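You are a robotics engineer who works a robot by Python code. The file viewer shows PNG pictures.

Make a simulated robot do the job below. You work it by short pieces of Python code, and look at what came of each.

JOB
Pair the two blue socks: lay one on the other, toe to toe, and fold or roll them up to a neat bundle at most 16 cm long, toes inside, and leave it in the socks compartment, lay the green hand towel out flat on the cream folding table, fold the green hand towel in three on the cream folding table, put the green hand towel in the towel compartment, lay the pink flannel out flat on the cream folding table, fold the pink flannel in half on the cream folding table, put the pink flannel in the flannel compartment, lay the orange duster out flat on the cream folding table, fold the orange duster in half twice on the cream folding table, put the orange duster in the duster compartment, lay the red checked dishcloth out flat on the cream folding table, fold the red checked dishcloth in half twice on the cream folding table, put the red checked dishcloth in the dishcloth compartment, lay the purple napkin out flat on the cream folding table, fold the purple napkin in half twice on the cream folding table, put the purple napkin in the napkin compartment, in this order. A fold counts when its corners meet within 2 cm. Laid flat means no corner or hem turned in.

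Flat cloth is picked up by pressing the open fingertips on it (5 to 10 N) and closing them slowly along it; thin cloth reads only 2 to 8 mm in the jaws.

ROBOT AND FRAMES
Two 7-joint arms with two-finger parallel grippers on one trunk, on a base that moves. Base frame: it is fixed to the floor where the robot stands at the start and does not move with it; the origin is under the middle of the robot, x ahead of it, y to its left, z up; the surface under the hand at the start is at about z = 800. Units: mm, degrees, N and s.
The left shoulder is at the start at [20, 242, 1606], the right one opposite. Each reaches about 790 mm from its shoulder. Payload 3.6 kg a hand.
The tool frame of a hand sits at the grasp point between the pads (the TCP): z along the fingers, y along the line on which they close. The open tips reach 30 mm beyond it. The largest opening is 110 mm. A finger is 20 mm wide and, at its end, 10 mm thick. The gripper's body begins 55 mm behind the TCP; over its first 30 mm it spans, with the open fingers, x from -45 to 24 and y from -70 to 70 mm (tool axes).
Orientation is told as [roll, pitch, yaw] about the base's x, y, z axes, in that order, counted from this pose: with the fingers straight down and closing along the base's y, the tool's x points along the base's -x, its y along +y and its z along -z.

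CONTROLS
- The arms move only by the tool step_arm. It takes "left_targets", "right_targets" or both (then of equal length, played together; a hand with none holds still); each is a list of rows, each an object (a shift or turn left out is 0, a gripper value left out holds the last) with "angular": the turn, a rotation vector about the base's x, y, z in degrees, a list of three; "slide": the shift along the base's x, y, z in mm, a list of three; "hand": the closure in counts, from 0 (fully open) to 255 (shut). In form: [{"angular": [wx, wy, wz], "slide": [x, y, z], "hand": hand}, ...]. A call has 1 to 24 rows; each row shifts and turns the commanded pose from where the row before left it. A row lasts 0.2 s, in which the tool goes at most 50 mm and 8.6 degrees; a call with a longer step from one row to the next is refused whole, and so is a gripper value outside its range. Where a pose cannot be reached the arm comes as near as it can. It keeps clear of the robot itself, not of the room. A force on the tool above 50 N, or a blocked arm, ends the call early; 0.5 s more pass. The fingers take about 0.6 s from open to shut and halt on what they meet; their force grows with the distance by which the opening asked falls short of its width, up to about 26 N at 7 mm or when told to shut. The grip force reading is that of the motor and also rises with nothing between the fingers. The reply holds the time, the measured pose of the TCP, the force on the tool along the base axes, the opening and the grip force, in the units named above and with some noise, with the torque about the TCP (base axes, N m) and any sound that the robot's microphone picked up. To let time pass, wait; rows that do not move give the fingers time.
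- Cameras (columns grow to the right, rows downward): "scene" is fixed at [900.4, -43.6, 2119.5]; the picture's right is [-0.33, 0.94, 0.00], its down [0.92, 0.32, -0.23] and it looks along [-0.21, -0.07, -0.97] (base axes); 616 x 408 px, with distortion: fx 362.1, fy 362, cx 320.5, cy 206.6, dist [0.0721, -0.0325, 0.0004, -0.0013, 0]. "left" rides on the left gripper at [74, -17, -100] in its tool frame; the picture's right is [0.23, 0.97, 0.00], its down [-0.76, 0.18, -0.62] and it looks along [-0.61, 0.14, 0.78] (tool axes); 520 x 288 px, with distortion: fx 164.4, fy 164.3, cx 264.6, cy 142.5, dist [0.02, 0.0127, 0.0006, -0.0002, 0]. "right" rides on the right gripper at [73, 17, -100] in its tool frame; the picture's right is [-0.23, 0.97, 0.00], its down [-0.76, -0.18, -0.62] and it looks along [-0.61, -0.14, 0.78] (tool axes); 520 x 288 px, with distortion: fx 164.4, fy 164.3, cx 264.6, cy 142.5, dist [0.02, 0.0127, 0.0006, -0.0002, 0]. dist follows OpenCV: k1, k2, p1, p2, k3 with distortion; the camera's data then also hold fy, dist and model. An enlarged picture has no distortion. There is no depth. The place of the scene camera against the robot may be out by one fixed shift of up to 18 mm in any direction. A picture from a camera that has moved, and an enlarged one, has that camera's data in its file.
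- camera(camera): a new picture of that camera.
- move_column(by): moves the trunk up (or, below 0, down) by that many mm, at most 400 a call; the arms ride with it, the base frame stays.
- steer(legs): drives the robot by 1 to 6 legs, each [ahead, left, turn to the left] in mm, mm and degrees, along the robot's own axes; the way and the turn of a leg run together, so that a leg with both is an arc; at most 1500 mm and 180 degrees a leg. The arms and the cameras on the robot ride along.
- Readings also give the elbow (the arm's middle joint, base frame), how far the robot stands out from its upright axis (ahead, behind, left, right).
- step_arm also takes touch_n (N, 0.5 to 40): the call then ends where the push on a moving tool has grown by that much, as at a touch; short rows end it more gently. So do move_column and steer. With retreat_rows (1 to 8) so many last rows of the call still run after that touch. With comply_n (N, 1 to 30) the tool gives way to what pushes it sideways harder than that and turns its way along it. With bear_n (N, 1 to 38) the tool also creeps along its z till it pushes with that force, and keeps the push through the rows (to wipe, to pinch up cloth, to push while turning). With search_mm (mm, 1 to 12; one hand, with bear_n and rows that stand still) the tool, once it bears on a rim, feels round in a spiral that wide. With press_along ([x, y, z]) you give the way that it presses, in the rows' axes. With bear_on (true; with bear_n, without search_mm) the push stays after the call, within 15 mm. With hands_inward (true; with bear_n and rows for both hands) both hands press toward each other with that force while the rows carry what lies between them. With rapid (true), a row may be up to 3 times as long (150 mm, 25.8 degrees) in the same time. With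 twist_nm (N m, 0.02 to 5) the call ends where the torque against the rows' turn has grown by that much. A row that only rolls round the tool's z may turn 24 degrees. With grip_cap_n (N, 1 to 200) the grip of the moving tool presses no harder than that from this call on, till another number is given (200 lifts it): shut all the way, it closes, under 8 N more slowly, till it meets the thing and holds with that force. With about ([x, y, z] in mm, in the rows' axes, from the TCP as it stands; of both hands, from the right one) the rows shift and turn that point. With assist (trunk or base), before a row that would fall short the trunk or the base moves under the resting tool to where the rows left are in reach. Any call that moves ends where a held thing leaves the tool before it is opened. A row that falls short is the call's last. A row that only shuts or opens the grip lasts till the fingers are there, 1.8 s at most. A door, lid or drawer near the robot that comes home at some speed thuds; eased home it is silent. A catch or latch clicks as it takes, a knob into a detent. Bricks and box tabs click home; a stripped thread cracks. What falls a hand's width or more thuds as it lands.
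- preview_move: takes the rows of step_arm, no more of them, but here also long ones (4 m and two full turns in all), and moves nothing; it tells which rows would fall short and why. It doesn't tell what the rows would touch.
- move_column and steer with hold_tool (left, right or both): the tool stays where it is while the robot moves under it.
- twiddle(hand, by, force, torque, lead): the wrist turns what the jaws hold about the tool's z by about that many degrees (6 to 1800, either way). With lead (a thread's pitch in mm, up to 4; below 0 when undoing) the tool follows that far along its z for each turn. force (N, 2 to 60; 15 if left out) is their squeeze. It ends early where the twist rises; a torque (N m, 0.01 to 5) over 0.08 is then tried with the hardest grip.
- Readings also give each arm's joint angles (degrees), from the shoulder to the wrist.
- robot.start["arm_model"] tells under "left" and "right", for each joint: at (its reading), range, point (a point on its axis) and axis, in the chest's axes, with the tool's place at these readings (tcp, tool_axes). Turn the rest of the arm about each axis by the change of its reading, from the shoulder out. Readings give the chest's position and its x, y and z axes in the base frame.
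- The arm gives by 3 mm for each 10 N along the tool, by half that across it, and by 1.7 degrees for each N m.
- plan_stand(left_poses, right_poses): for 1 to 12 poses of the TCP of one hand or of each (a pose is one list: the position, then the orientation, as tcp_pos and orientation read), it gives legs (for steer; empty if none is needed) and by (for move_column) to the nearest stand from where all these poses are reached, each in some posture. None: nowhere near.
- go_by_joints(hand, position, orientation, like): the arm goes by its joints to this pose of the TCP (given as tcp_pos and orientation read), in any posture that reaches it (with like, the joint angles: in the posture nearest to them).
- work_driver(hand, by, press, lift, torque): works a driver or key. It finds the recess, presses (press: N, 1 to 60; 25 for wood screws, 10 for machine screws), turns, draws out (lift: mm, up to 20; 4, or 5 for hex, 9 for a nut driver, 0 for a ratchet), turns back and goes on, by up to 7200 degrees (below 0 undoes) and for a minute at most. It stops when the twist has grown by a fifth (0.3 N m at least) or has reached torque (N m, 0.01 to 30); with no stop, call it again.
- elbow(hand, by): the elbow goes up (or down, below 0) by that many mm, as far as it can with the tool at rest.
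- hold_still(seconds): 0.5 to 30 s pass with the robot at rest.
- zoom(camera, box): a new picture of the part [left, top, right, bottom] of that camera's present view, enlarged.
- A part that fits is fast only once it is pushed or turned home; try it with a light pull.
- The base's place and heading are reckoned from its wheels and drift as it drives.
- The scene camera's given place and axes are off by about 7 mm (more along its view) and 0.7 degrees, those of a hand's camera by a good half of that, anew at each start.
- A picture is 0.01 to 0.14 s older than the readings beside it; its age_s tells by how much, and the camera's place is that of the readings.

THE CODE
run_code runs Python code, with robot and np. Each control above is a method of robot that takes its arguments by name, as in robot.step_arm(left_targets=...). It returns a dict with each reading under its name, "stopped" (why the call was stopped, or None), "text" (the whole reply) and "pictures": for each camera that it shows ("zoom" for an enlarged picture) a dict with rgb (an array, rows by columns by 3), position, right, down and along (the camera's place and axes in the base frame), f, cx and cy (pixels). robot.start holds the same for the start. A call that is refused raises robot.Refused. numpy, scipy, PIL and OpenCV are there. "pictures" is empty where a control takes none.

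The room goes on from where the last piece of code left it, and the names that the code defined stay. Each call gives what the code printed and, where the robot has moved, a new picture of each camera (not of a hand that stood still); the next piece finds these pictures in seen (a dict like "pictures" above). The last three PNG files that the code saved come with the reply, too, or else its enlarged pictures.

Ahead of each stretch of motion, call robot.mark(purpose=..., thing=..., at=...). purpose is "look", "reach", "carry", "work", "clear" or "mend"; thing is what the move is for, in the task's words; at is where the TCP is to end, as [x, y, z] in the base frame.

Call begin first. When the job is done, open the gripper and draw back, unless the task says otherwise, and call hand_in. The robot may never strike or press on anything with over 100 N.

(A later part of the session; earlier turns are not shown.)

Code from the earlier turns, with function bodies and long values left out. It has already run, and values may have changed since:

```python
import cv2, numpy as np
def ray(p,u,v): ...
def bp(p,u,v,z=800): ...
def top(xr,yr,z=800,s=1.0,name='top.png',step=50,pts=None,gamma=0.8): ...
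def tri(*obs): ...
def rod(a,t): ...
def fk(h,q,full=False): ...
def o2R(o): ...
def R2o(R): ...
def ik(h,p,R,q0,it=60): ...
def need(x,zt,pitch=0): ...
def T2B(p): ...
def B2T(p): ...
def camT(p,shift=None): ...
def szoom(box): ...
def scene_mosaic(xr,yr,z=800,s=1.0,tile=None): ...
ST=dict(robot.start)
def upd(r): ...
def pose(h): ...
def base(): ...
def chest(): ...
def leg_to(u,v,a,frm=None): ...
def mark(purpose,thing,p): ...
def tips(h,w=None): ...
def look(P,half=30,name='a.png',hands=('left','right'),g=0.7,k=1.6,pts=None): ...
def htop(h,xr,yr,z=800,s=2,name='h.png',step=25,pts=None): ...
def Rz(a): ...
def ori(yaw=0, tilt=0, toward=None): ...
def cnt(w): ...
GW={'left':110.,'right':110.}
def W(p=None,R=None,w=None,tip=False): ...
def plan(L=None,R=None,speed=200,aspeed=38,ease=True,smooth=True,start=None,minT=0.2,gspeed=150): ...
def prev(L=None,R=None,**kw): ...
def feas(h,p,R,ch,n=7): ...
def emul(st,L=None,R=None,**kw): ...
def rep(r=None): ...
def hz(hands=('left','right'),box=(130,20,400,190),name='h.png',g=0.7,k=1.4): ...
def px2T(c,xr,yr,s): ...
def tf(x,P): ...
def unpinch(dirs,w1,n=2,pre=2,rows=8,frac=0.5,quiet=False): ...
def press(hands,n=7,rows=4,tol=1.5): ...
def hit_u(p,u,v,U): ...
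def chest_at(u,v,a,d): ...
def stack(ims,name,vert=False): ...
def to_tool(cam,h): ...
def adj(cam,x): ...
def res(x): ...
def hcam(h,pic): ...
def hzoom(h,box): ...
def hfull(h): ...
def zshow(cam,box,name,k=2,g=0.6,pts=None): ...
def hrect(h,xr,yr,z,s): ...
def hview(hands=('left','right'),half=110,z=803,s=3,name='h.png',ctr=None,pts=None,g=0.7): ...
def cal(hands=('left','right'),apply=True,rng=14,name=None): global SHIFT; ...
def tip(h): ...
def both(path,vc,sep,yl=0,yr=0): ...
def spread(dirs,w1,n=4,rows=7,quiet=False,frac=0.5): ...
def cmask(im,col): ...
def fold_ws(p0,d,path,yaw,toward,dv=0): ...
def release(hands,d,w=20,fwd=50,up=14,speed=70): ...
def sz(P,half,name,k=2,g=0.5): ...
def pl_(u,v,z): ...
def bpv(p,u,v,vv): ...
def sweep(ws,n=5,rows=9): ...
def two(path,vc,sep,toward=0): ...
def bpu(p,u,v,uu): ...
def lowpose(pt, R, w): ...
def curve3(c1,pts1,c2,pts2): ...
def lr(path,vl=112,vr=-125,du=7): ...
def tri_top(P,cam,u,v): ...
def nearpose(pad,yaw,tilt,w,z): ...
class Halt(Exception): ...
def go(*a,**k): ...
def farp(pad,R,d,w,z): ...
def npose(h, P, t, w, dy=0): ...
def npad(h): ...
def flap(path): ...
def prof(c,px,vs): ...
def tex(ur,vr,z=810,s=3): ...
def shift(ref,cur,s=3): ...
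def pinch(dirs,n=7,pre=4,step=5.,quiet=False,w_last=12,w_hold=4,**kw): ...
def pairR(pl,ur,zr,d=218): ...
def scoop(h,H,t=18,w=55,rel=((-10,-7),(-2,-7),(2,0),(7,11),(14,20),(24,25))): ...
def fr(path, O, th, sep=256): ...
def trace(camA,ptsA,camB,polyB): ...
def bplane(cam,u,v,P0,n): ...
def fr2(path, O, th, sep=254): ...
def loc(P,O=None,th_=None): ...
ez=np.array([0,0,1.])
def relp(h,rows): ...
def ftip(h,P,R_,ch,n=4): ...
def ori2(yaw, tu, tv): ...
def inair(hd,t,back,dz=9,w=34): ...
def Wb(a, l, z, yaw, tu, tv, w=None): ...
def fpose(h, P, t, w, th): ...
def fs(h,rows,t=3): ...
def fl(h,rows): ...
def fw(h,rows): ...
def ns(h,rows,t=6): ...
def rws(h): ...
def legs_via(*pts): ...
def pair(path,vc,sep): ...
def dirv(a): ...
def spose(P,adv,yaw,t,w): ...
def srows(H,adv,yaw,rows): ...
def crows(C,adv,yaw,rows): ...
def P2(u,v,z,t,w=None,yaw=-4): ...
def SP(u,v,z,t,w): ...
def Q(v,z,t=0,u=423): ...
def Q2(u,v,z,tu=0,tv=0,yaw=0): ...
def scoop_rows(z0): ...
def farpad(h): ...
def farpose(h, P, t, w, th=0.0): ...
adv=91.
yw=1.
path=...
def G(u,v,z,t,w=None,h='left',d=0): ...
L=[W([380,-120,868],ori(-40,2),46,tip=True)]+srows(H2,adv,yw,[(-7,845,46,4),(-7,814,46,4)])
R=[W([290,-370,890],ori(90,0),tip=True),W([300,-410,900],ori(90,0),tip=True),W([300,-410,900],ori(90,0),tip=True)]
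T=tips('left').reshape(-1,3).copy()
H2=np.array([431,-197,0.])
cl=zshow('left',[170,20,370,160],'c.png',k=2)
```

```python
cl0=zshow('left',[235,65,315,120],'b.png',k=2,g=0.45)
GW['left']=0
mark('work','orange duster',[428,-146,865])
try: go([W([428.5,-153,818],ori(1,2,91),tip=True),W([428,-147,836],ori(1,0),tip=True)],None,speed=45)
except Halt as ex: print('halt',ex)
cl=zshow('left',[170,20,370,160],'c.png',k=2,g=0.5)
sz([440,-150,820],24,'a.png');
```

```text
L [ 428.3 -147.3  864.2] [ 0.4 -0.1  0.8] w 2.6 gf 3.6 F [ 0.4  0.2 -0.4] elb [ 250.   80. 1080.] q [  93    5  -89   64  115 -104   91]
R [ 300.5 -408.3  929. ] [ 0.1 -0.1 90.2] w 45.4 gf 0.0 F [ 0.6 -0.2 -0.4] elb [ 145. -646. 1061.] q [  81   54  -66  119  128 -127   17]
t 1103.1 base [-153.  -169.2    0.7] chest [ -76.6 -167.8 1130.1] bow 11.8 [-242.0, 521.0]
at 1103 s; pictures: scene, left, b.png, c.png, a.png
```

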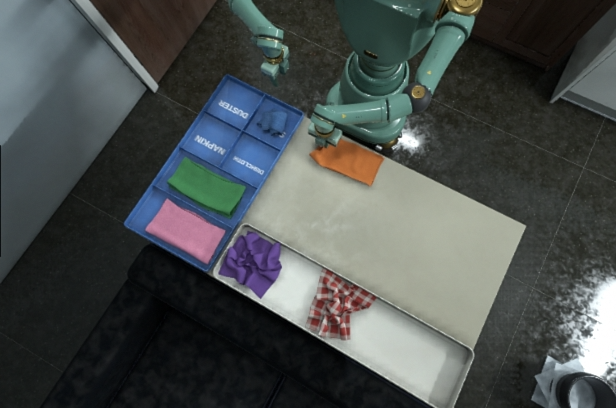

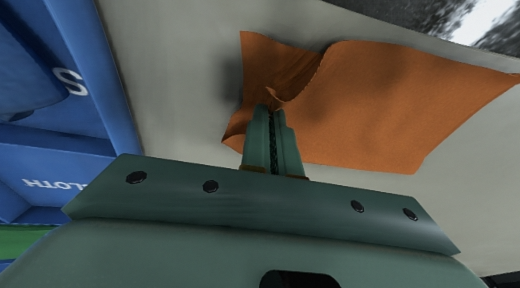

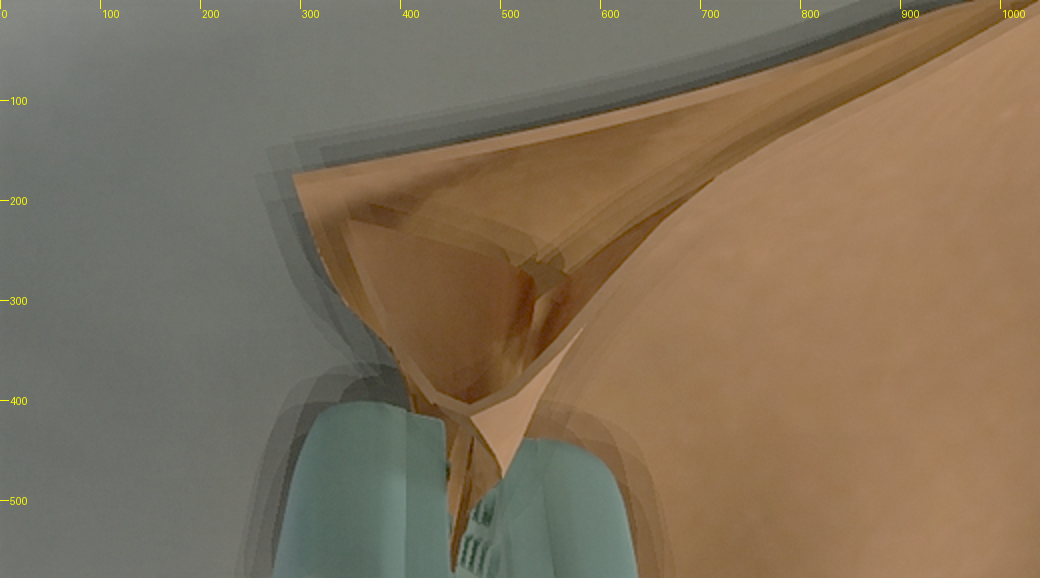

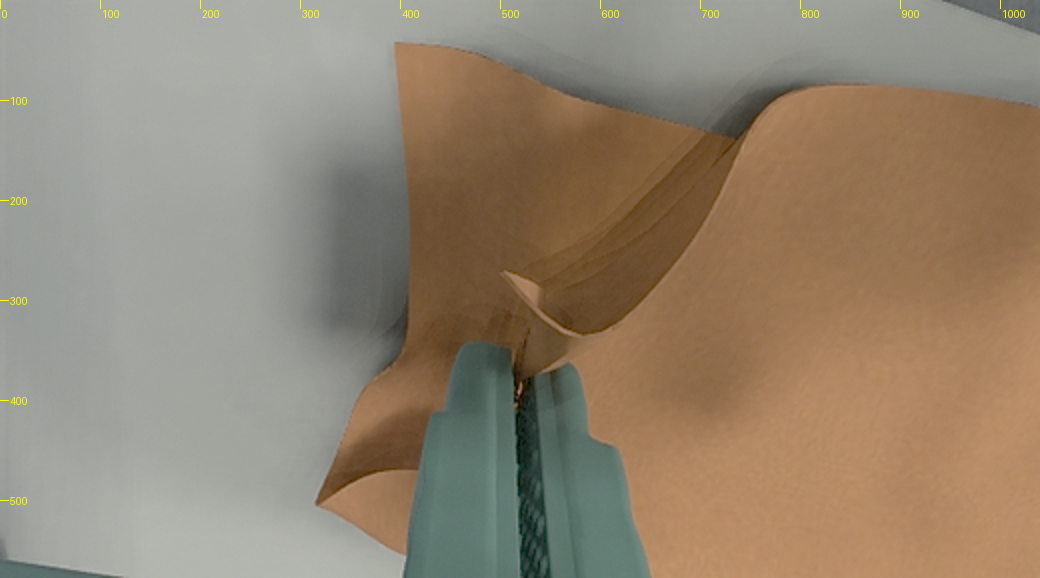

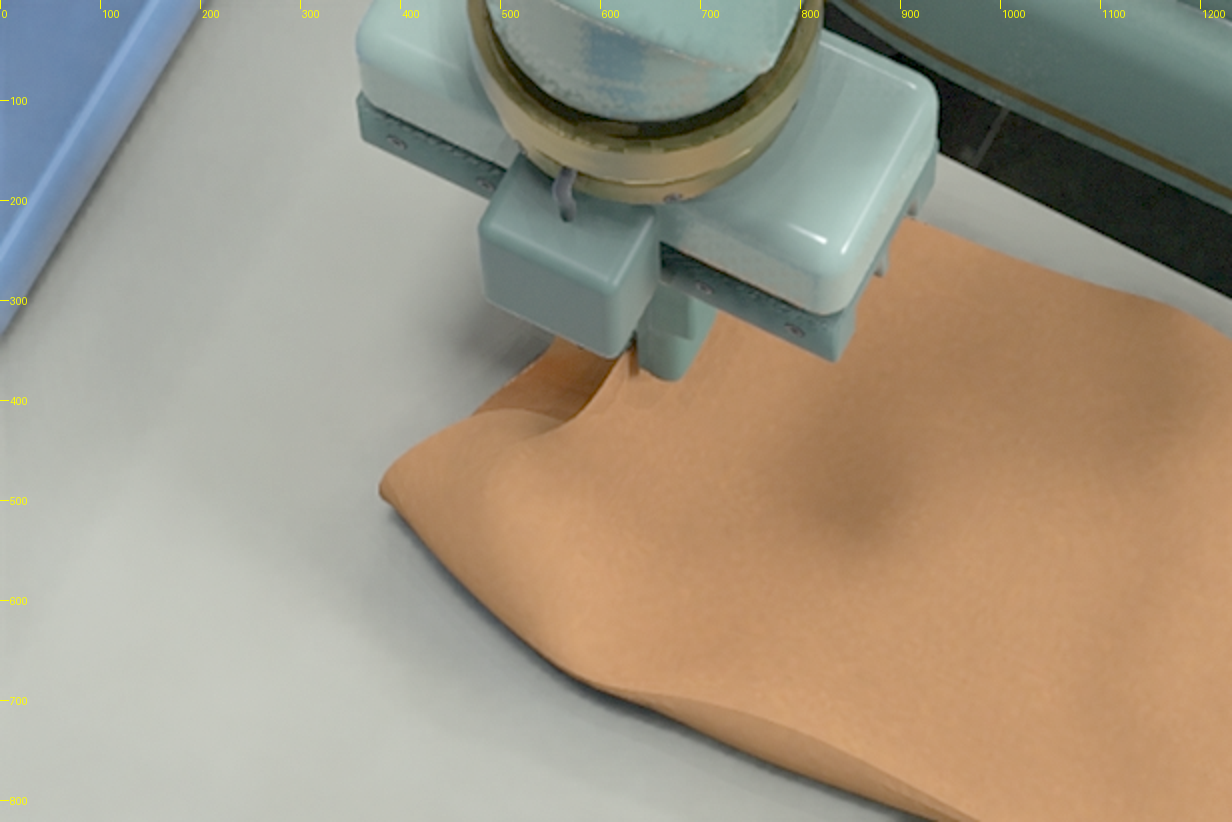

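```python
print([bp(cl,*p,803).round(1) for p in ((396,43),(408,200),(405,345),(318,503))])
def inpose(P,t,w,yaw=1.):
    # inner (left) pad edge at P, fingers lean to the left by t
    b=dirv(yaw+90)*np.cos(np.radians(t))+ez*np.sin(np.radians(t))
    return W(np.array(P,float)-b*w/2,ori(yaw,t,yaw+90),w,tip=True)
for t in (25,15,10):
    print(t,prev([W([429,-160,822],ori(1,t,91),tip=True),W([429,-166,815],ori(1,t,91),tip=True),inpose([429,-165,817],t*.5,40)],None)[1][:150])
```

```text
[array([ 377.2, -183.1,  803. ]), array([ 404.7, -176.4,  803. ]), array([ 438.5, -171.7,  803. ]), array([ 494.2, -188.6,  803. ])]
25 every row is in reach
15 every row is in reach
10 every row is in reach
at 1103 s; pictures: scene
```

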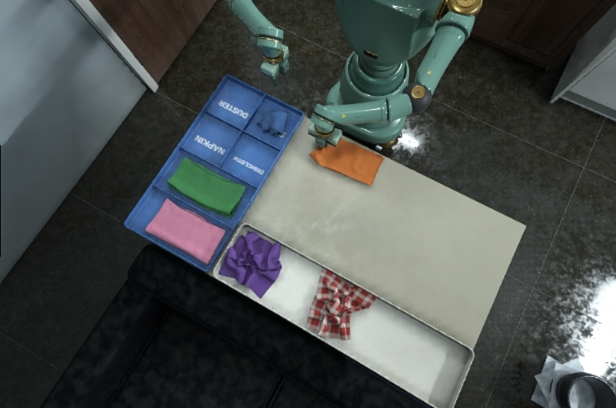

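```python
mark('mend','orange duster',[429,-163,833])
try: go([W([429,-143,820],ori(1,1,91),tip=True),W([429,-142,806],ori(1,2,91),tip=True)],None,speed=45,quiet=True)
except Halt as ex: print('halt',ex)
r=press(['left'],n=3,rows=2);print(tip('left'))
s=[float(x) for x in T2B(-dirv(91)*5)]
r=upd(robot.step_arm(left_targets=[{'slide':s}]*4,bear_n=3));rep(r)
cl0=zshow('left',[170,20,370,160],'b.png',k=2,g=0.5)
r=spread({'left':-dirv(91)},48,n=3,rows=7,frac=0.5)
cl=zshow('left',[170,20,370,160],'c.png',k=2,g=0.5)
top((320,560),(-260,110),802,2.8,'a.png');print(tips('left')[:,:2].mean(1))
```

```text
[ 428.  -142.8  810.5]
L [ 428.5 -164.   840.8] [1.9 0.2 0.8] w 2.9 gf 5.4 F [-0.4  1.   3.6] elb [ 246.   52. 1063.] q [  91    0  -90   57  112 -103   89]
R [ 300.2 -408.3  929.2] [ 0.1  0.  90.2] w 45.4 gf 0.1 F [-0.9  0.7  1.2] elb [ 146. -645. 1066.] q [  81   54  -66  119  128 -127   17]
t 1106.3 base [-153.  -169.2    0.7] chest [ -77.  -167.9 1130.1] bow 11.8 [-242.0, 521.0]
L [ 427.5 -186.3  838. ] [1.8 0.3 0.8] w 48.0 gf 0.2 F [ 0.7 -0.2  0.1] elb [ 243.   30. 1066.] q [  90   -4  -90   52  112 -103   88]
R [ 300.5 -408.3  929. ] [ 0.1 -0.1 90.2] w 45.4 gf 0.1 F [0.8 0.4 0.3] elb [ 141. -644. 1065.] q [  81   54  -66  119  128 -127   17]
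t 1108.1 base [-153.  -169.2    0.7] chest [ -76.6 -167.9 1130.1] bow 11.8 [-242.0, 521.0]
[[ 427.7 -209.4  807.3]
 [ 427.  -161.4  808.8]]
at 1108 s; pictures: scene, left, b.png, c.png, a.png
```

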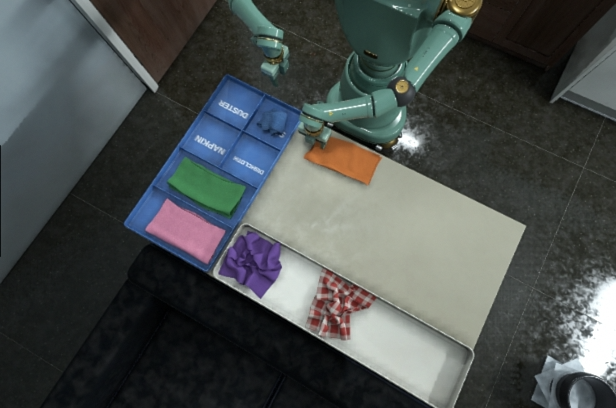

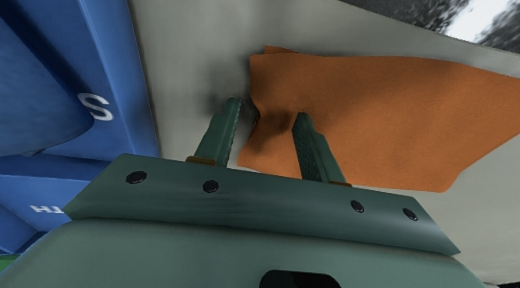

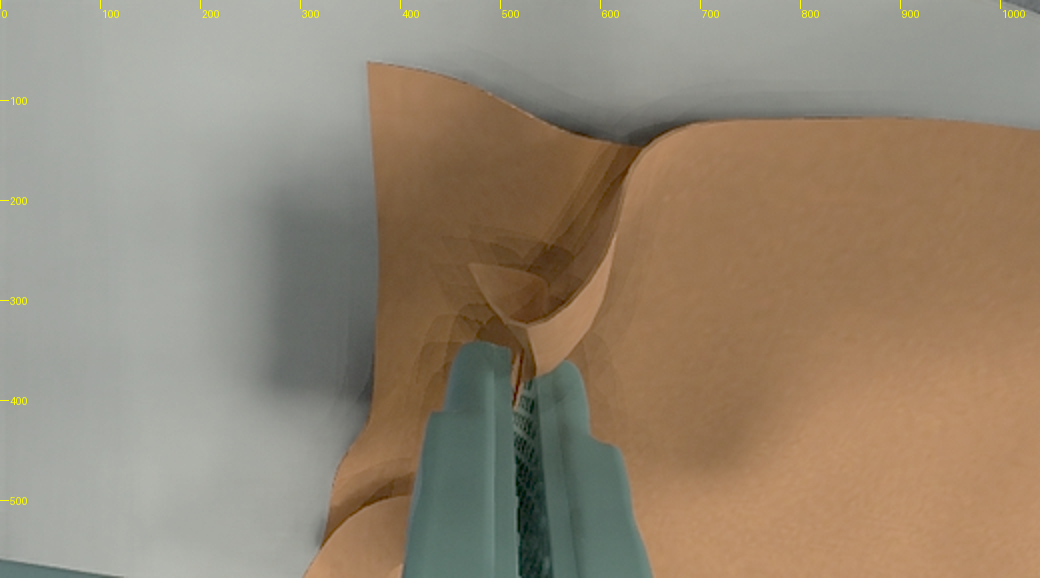

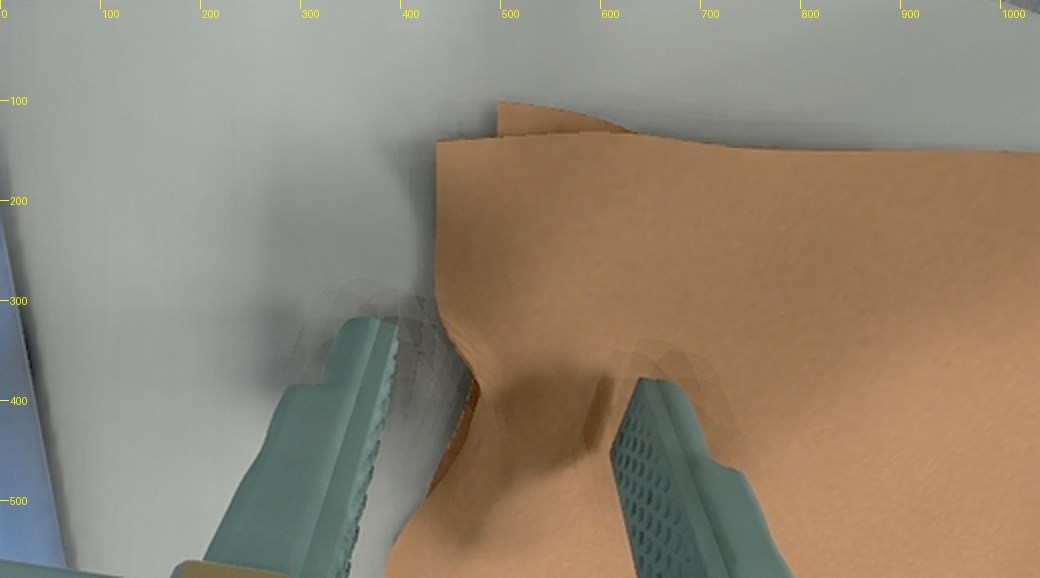

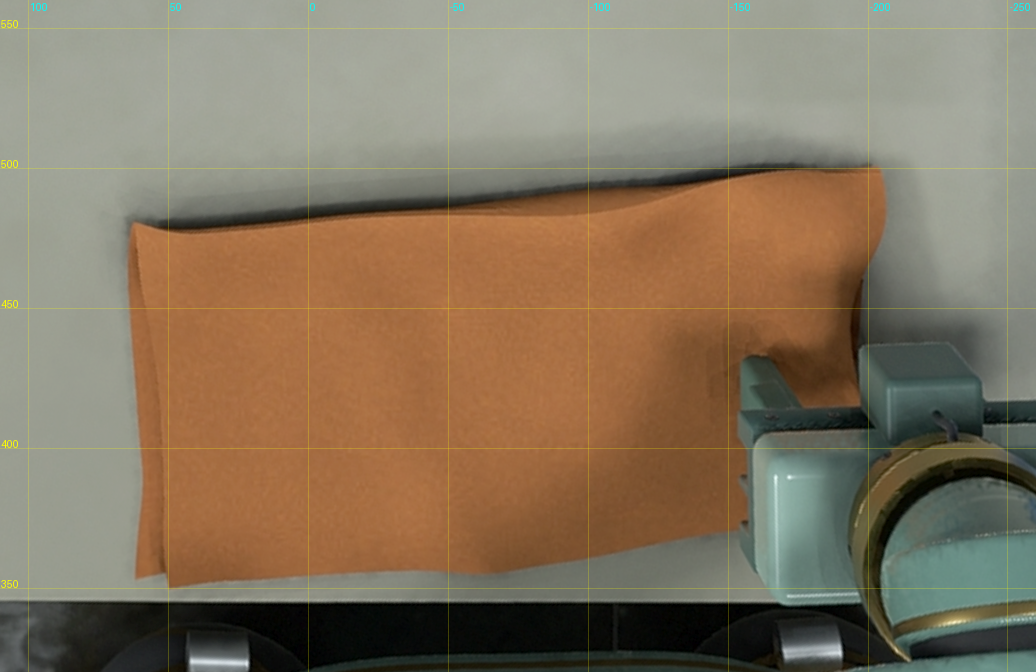

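```python
go([W([428,-182,824],ori(1,3,91),54,tip=True)],None,speed=50)
cl=zshow('left',[170,20,370,160],'c.png',k=2,g=0.6)
cs=sz([440,-160,810],22,'a.png',g=0.8)
cr=zshow('right',[60,180,220,260],'b.png',k=2)
```

```text
L [ 428.7 -182.6  854.7] [ 2.9 -0.2  1.2] w 53.9 gf 0.0 F [-0.9 -1.1 -0.4] elb [ 245.   35. 1074.] q [  92   -3  -90   54  114 -106   91]
R [ 300.4 -408.2  929. ] [ 0.1 -0.1 90.2] w 45.4 gf 0.1 F [0.6 0.1 0.1] elb [ 141. -644. 1065.] q [  81   54  -66  119  128 -127   17]
t 1109.7 base [-153.  -169.2    0.7] chest [ -76.6 -167.8 1130.1] bow 11.8 [-242.0, 521.0]
at 1110 s; pictures: scene, left, c.png, a.png, b.png
```

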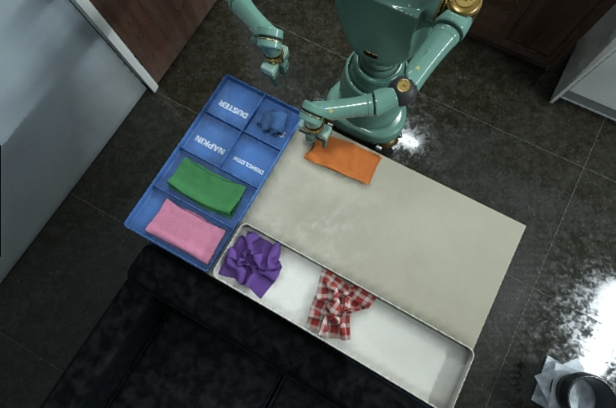

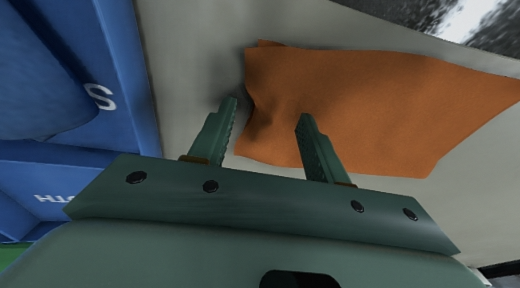

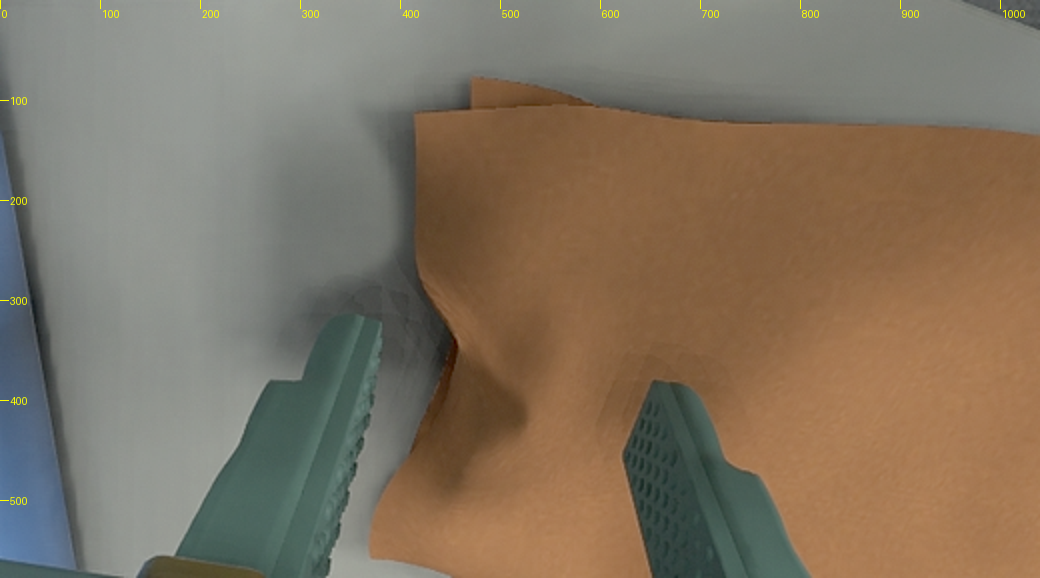

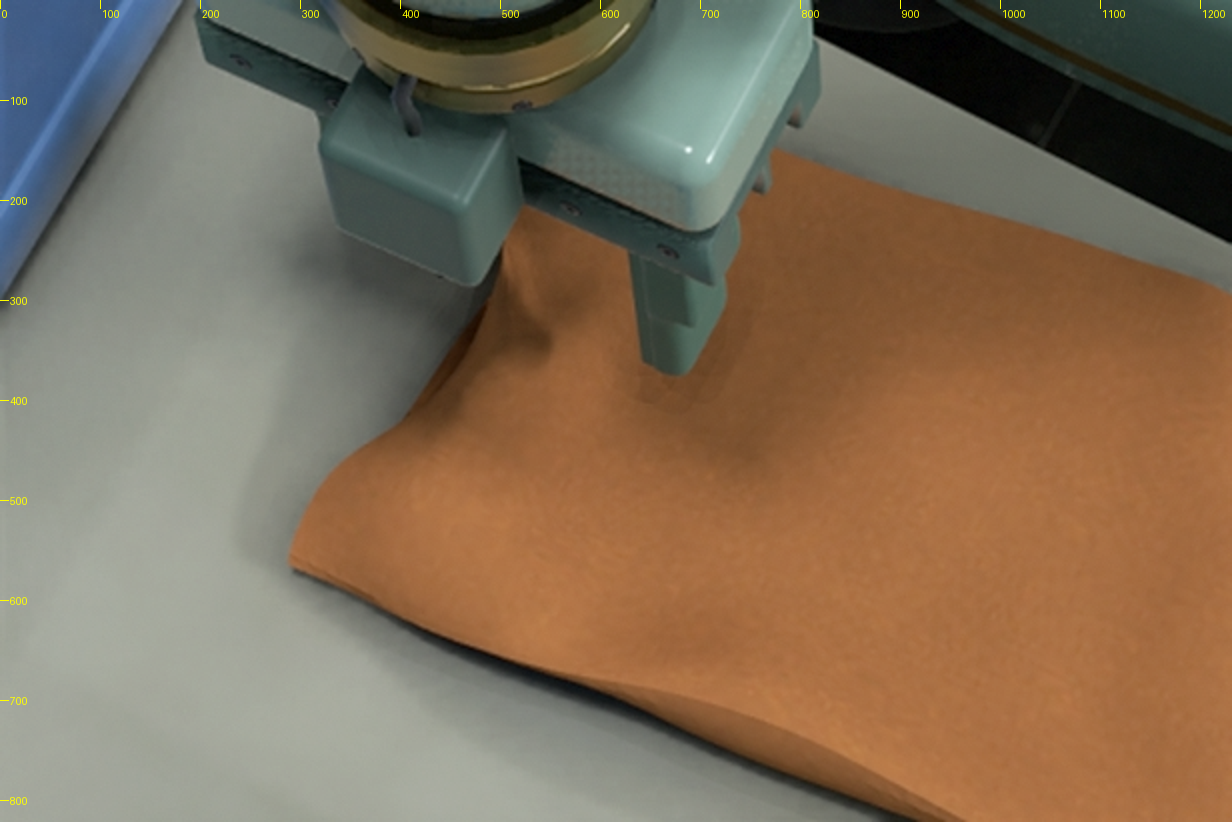

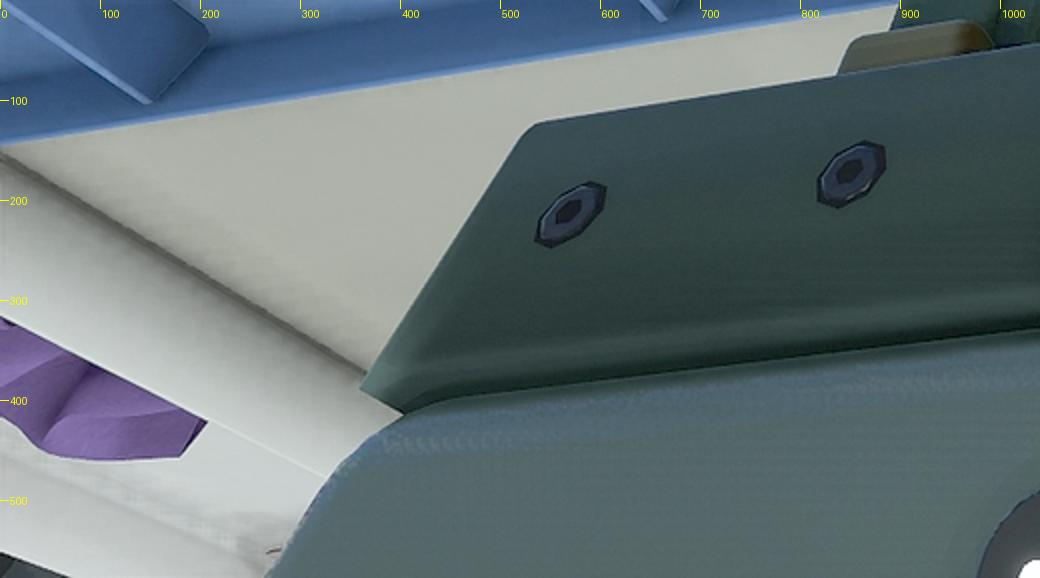

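```python
print([bp(cl,*p,z).round(1) for p,z in (((415,114),807),((415,260),807),((445,370),803),((415,445),803),((371,555),807),((472,77),803))])
H2=np.array([431,-202,0.])
mark('work','orange duster',[430,-152,833])
go(srows(H2,adv,yw,[(-6,812,58,2),(-6,803,58,2)]),None,speed=50,quiet=True)
r=press(['left'],n=4,rows=3);print(tips('left')[:,:2].mean(1),B2T(ST['left_contact_force']))
cl0=zshow('left',[170,30,350,150],'b.png',k=2)
```

```text
[array([ 384.7, -208.8,  807. ]), array([ 410.7, -204.3,  807. ]), array([ 436.1, -192.9,  803. ]), array([ 458.6, -196.1,  803. ]), array([ 495.2, -202. ,  807. ]), array([ 377.2, -199.9,  803. ])]
[[ 431.9 -208.8  799.3]
 [ 431.1 -151.3  801.4]] [0.8 1.3 3.8]
at 1112 s; pictures: scene, left, b.png
```

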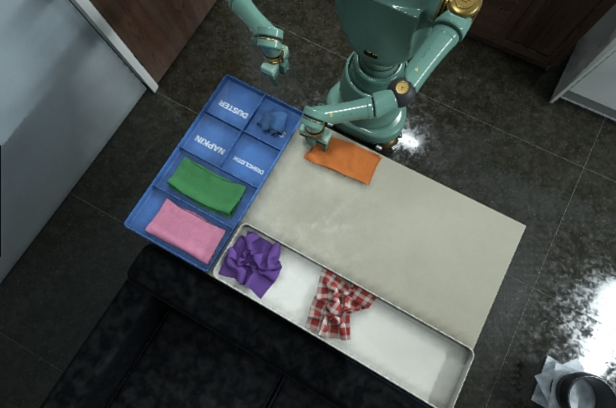

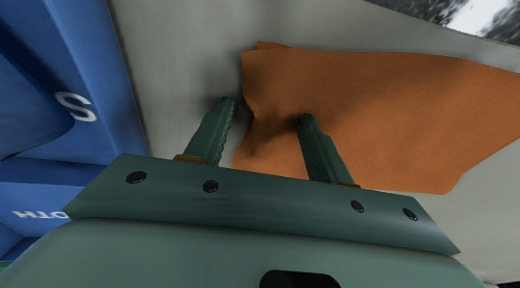

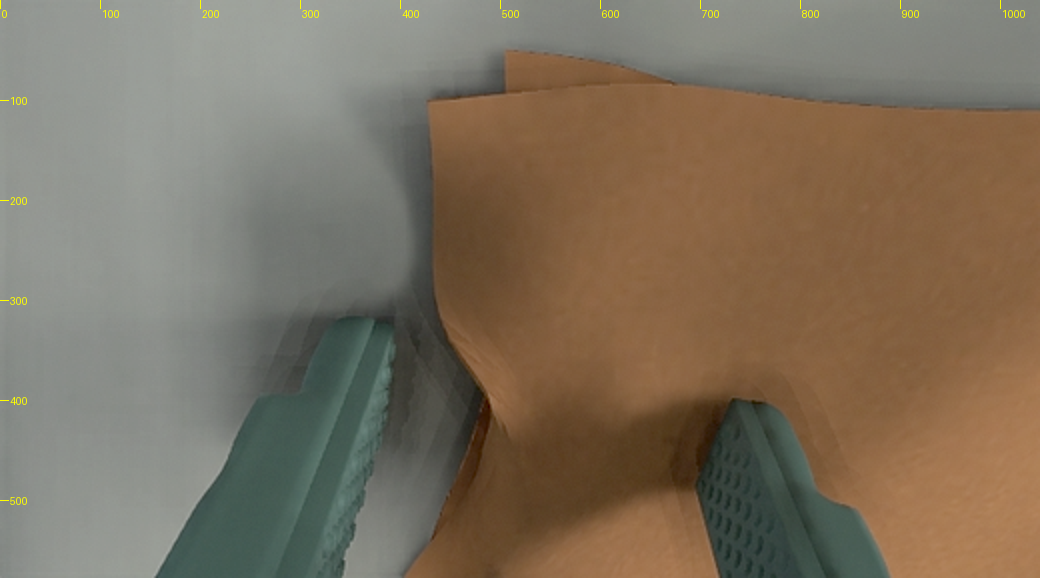

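```python
r=pinch({'left':dirv(adv)},n=4,pre=0,step=6)
cl0=zshow('left',[170,20,370,160],'b.png',k=2,g=0.5)
GW['left']=0
p=tip('left');print(p)
try: go([W(p+[0,1,16],ori(1,1,91),tip=True),W(p+[-0.5,7,34],ori(1,0),tip=True)],None,speed=45)
except Halt as ex: print('halt',ex)
cl=zshow('left',[170,20,370,160],'c.png',k=2,g=0.5)
sz([440,-150,820],24,'a.png');
```

```text
L [ 430.3 -155.6  831.1] [ 2.3 -0.2  0.8] w 4.3 gf 6.4 F [ 0.2 -1.9  3.5] elb [ 245.   55. 1062.] q [  90    2  -90   58  110 -103   89]
R [ 300.2 -408.3  929.1] [ 0.1 -0.1 90.2] w 45.4 gf 0.1 F [-0.9 -0.7 -0.5] elb [ 138. -645. 1064.] q [  81   54  -66  119  128 -127   17]
t 1113.8 base [-153.  -169.2    0.7] chest [ -76.9 -167.9 1130.1] bow 11.8 [-242.0, 521.0]
[ 430.4 -154.4  801.1]
L [ 429.7 -147.2  863.5] [-0.1  0.1  1.2] w 3.6 gf 5.3 F [-0.3 -0.   0.2] elb [ 251.   81. 1073.] q [  92    6  -88   63  114 -105   91]
R [ 300.4 -408.1  929.1] [ 0.1 -0.1 90.2] w 45.4 gf 0.1 F [0.4 0.1 0. ] elb [ 143. -646. 1066.] q [  81   54  -66  119  128 -127   17]
t 1115.1 base [-153.  -169.2    0.7] chest [ -76.7 -167.6 1130.1] bow 11.8 [-242.0, 521.0]
at 1115 s; pictures: scene, left, b.png, c.png, a.png
```

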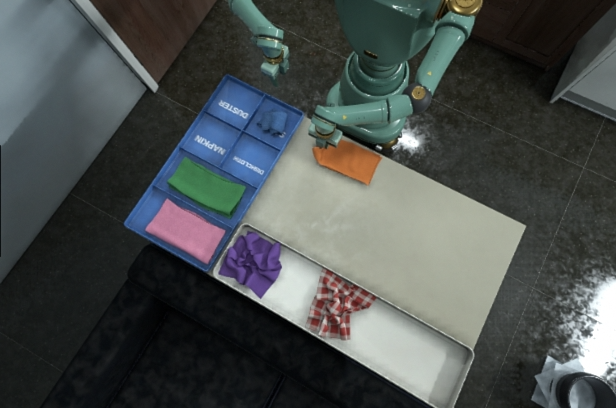

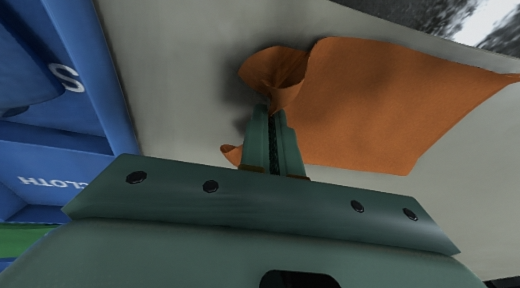

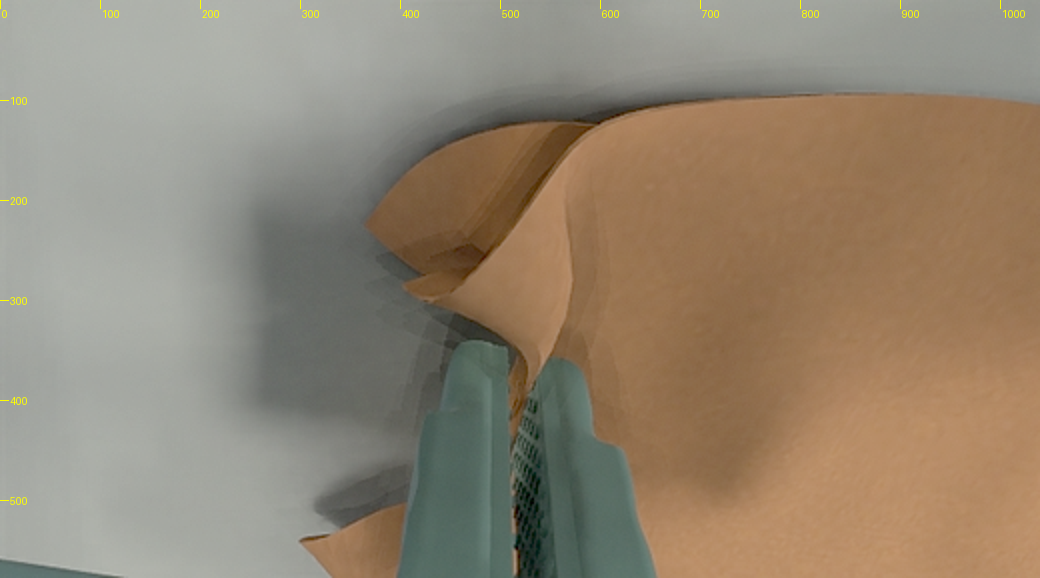

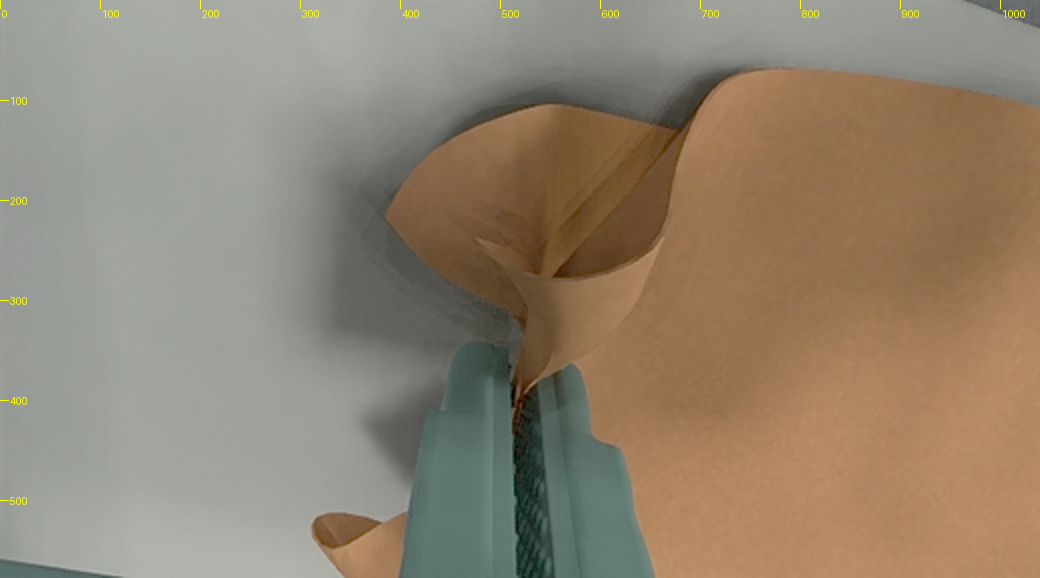

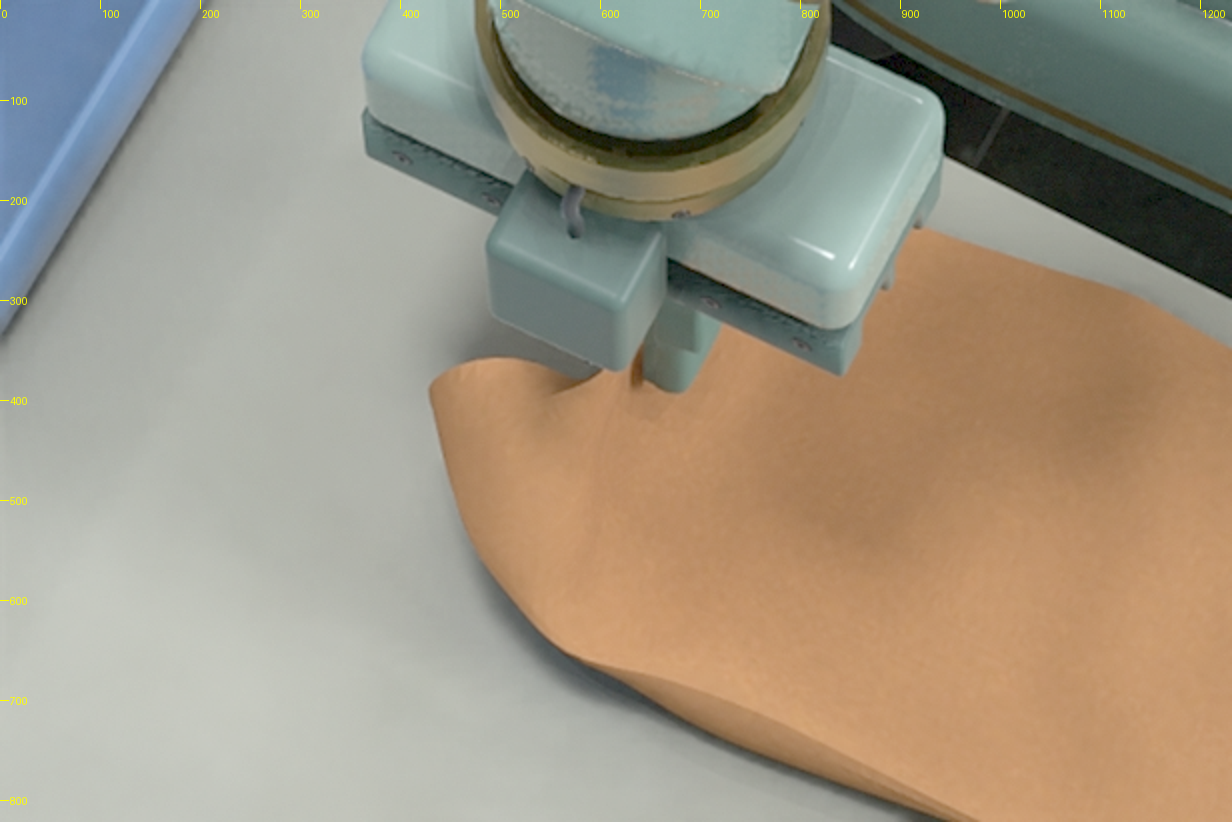

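```python
pa=[P2(427,-118,866,6,yaw=1),P2(421,-76,876,18,yaw=2),P2(414,-38,866,34,yaw=3),P2(409,-14,848,48,yaw=4)]
print(prev(pa+[P2(407,2,834,56,yaw=4),P2(405,12,822,62,yaw=4),P2(405,40,822,60,60,yaw=4)],None)[1][:300])
mark('work','orange duster',[407,8,868])
try: go(pa,None,speed=70)
except Halt as ex: print('halt',ex)
cl=zshow('left',[130,10,410,170],'c.png',k=2)
top((320,540),(-170,130),803,3.3,'a.png');sz([410,-20,830],30,'b.png');
```

```text
every row is in reach
L [406.6  10.  867.7] [-47.9   0.    4.2] w 3.2 gf 4.4 F [ 0.7 -0.8  0.2] elb [139. 281. 998.] q [ 66  45 -59  85 128 -77  49]
R [ 300.4 -408.2  929.1] [ 0.1 -0.1 90.2] w 45.4 gf 0.0 F [ 0.1 -0.4 -0.2] elb [ 143. -646. 1066.] q [  81   54  -66  119  128 -127   17]
t 1118.5 base [-153.  -169.2    0.7] chest [ -76.6 -167.7 1130.1] bow 11.8 [-242.0, 521.0]
at 1119 s; pictures: scene, left, c.png, a.png, b.png
```

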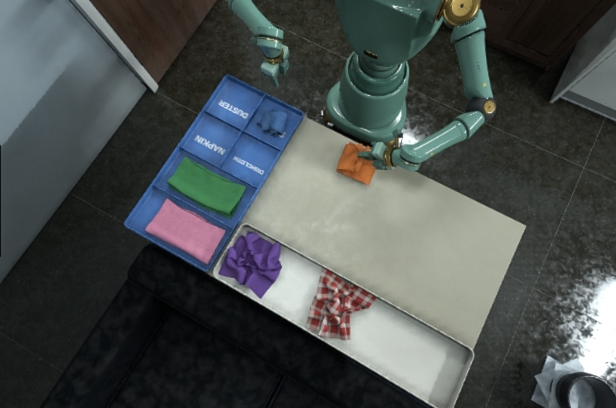

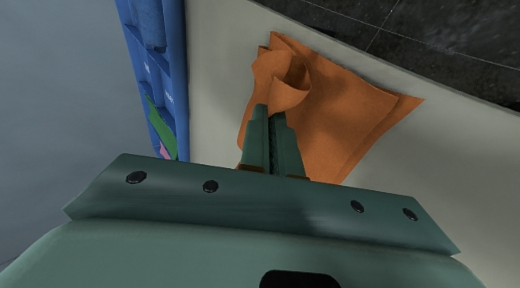

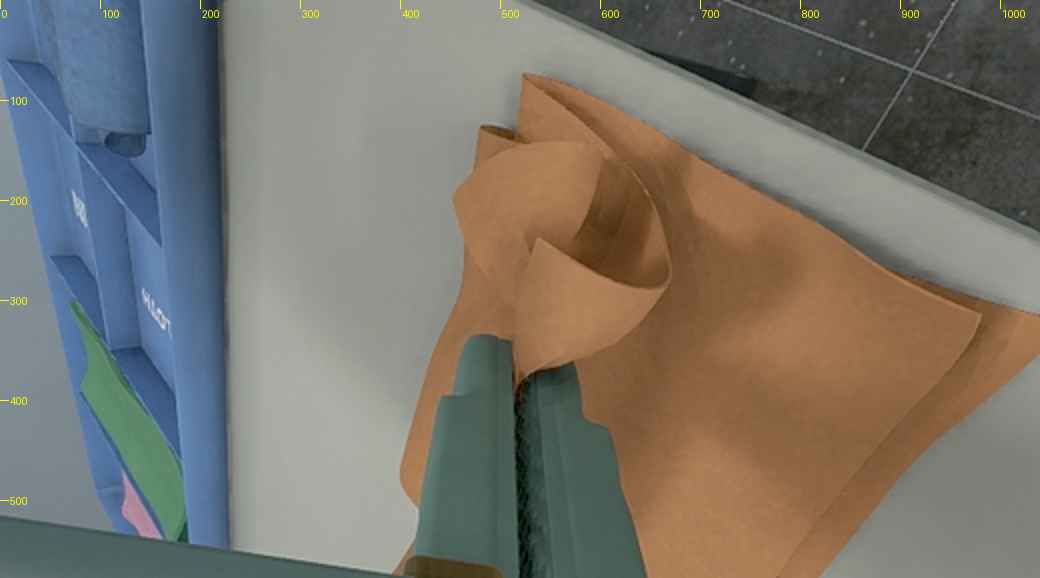

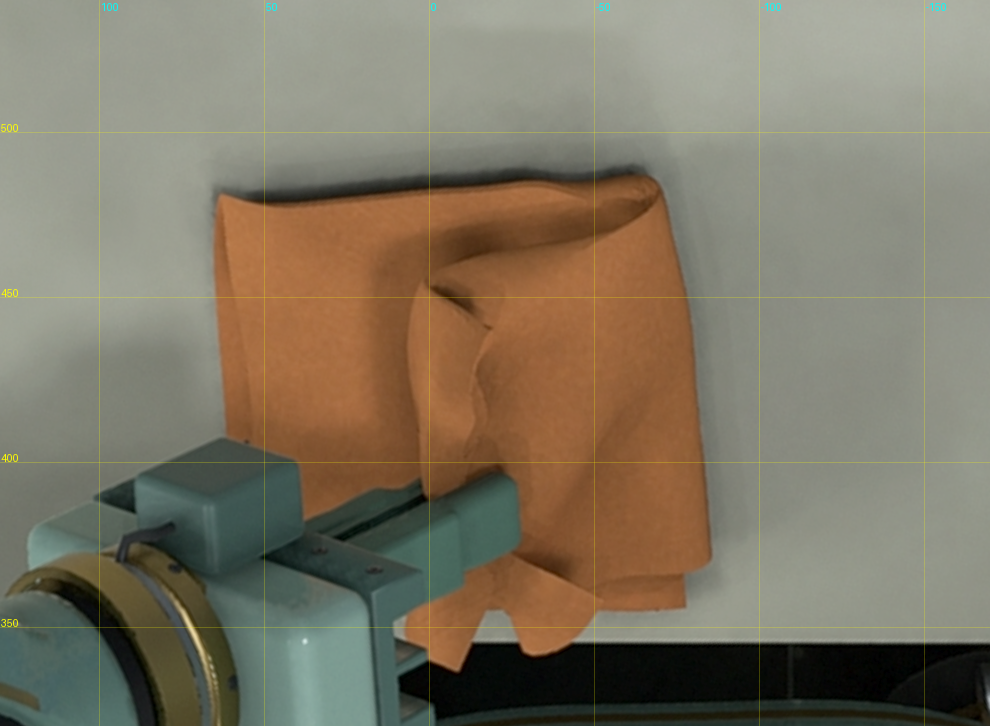

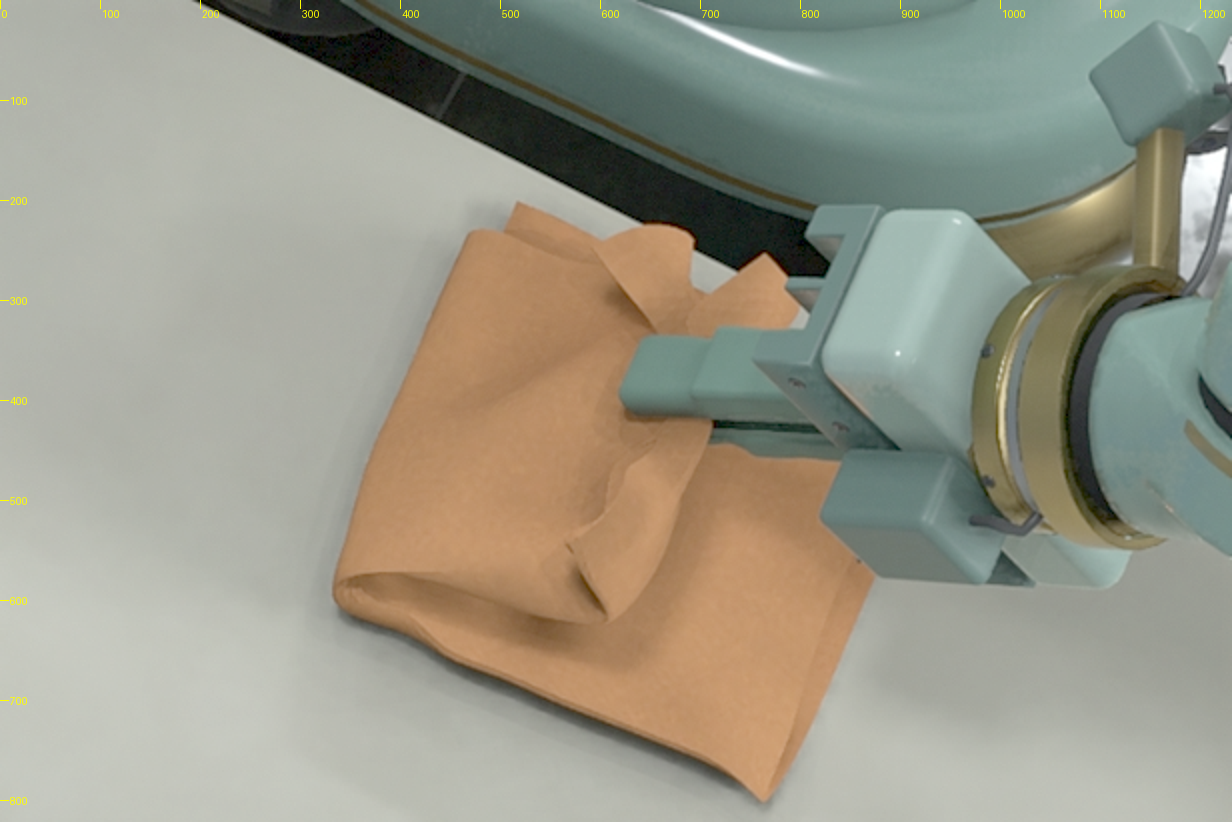

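```python
try: go([P2(405,4,836,55,yaw=4),P2(403,14,824,61,yaw=4)],None,speed=40)
except Halt as ex: print('halt',ex)
cl=zshow('left',[130,10,410,170],'c.png',k=2)
top((320,540),(-170,130),803,3.3,'a.png');cs=sz([410,-10,820],30,'b.png');print(tips('left')[:,:2].mean(1))
```

```text
L [401.3  39.2 839.5] [-61.3  -0.2   3.9] w 3.2 gf 3.8 F [ 0.4  0.6 -0.1] elb [114. 282. 968.] q [ 56  45 -51  76 142 -78  30]
R [ 300.5 -408.1  929. ] [ 0.1  0.  90.2] w 45.4 gf 0.0 F [ 0.1 -0.5 -0.8] elb [ 143. -646. 1066.] q [  81   54  -66  119  128 -127   17]
t 1120.3 base [-153.  -169.2    0.7] chest [ -76.6 -167.6 1130. ] bow 11.8 [-242.0, 521.0]
[[403.1  12.1 826.5]
 [403.1  13.7 823.7]]
at 1121 s; pictures: scene, left, c.png, a.png, b.png
```

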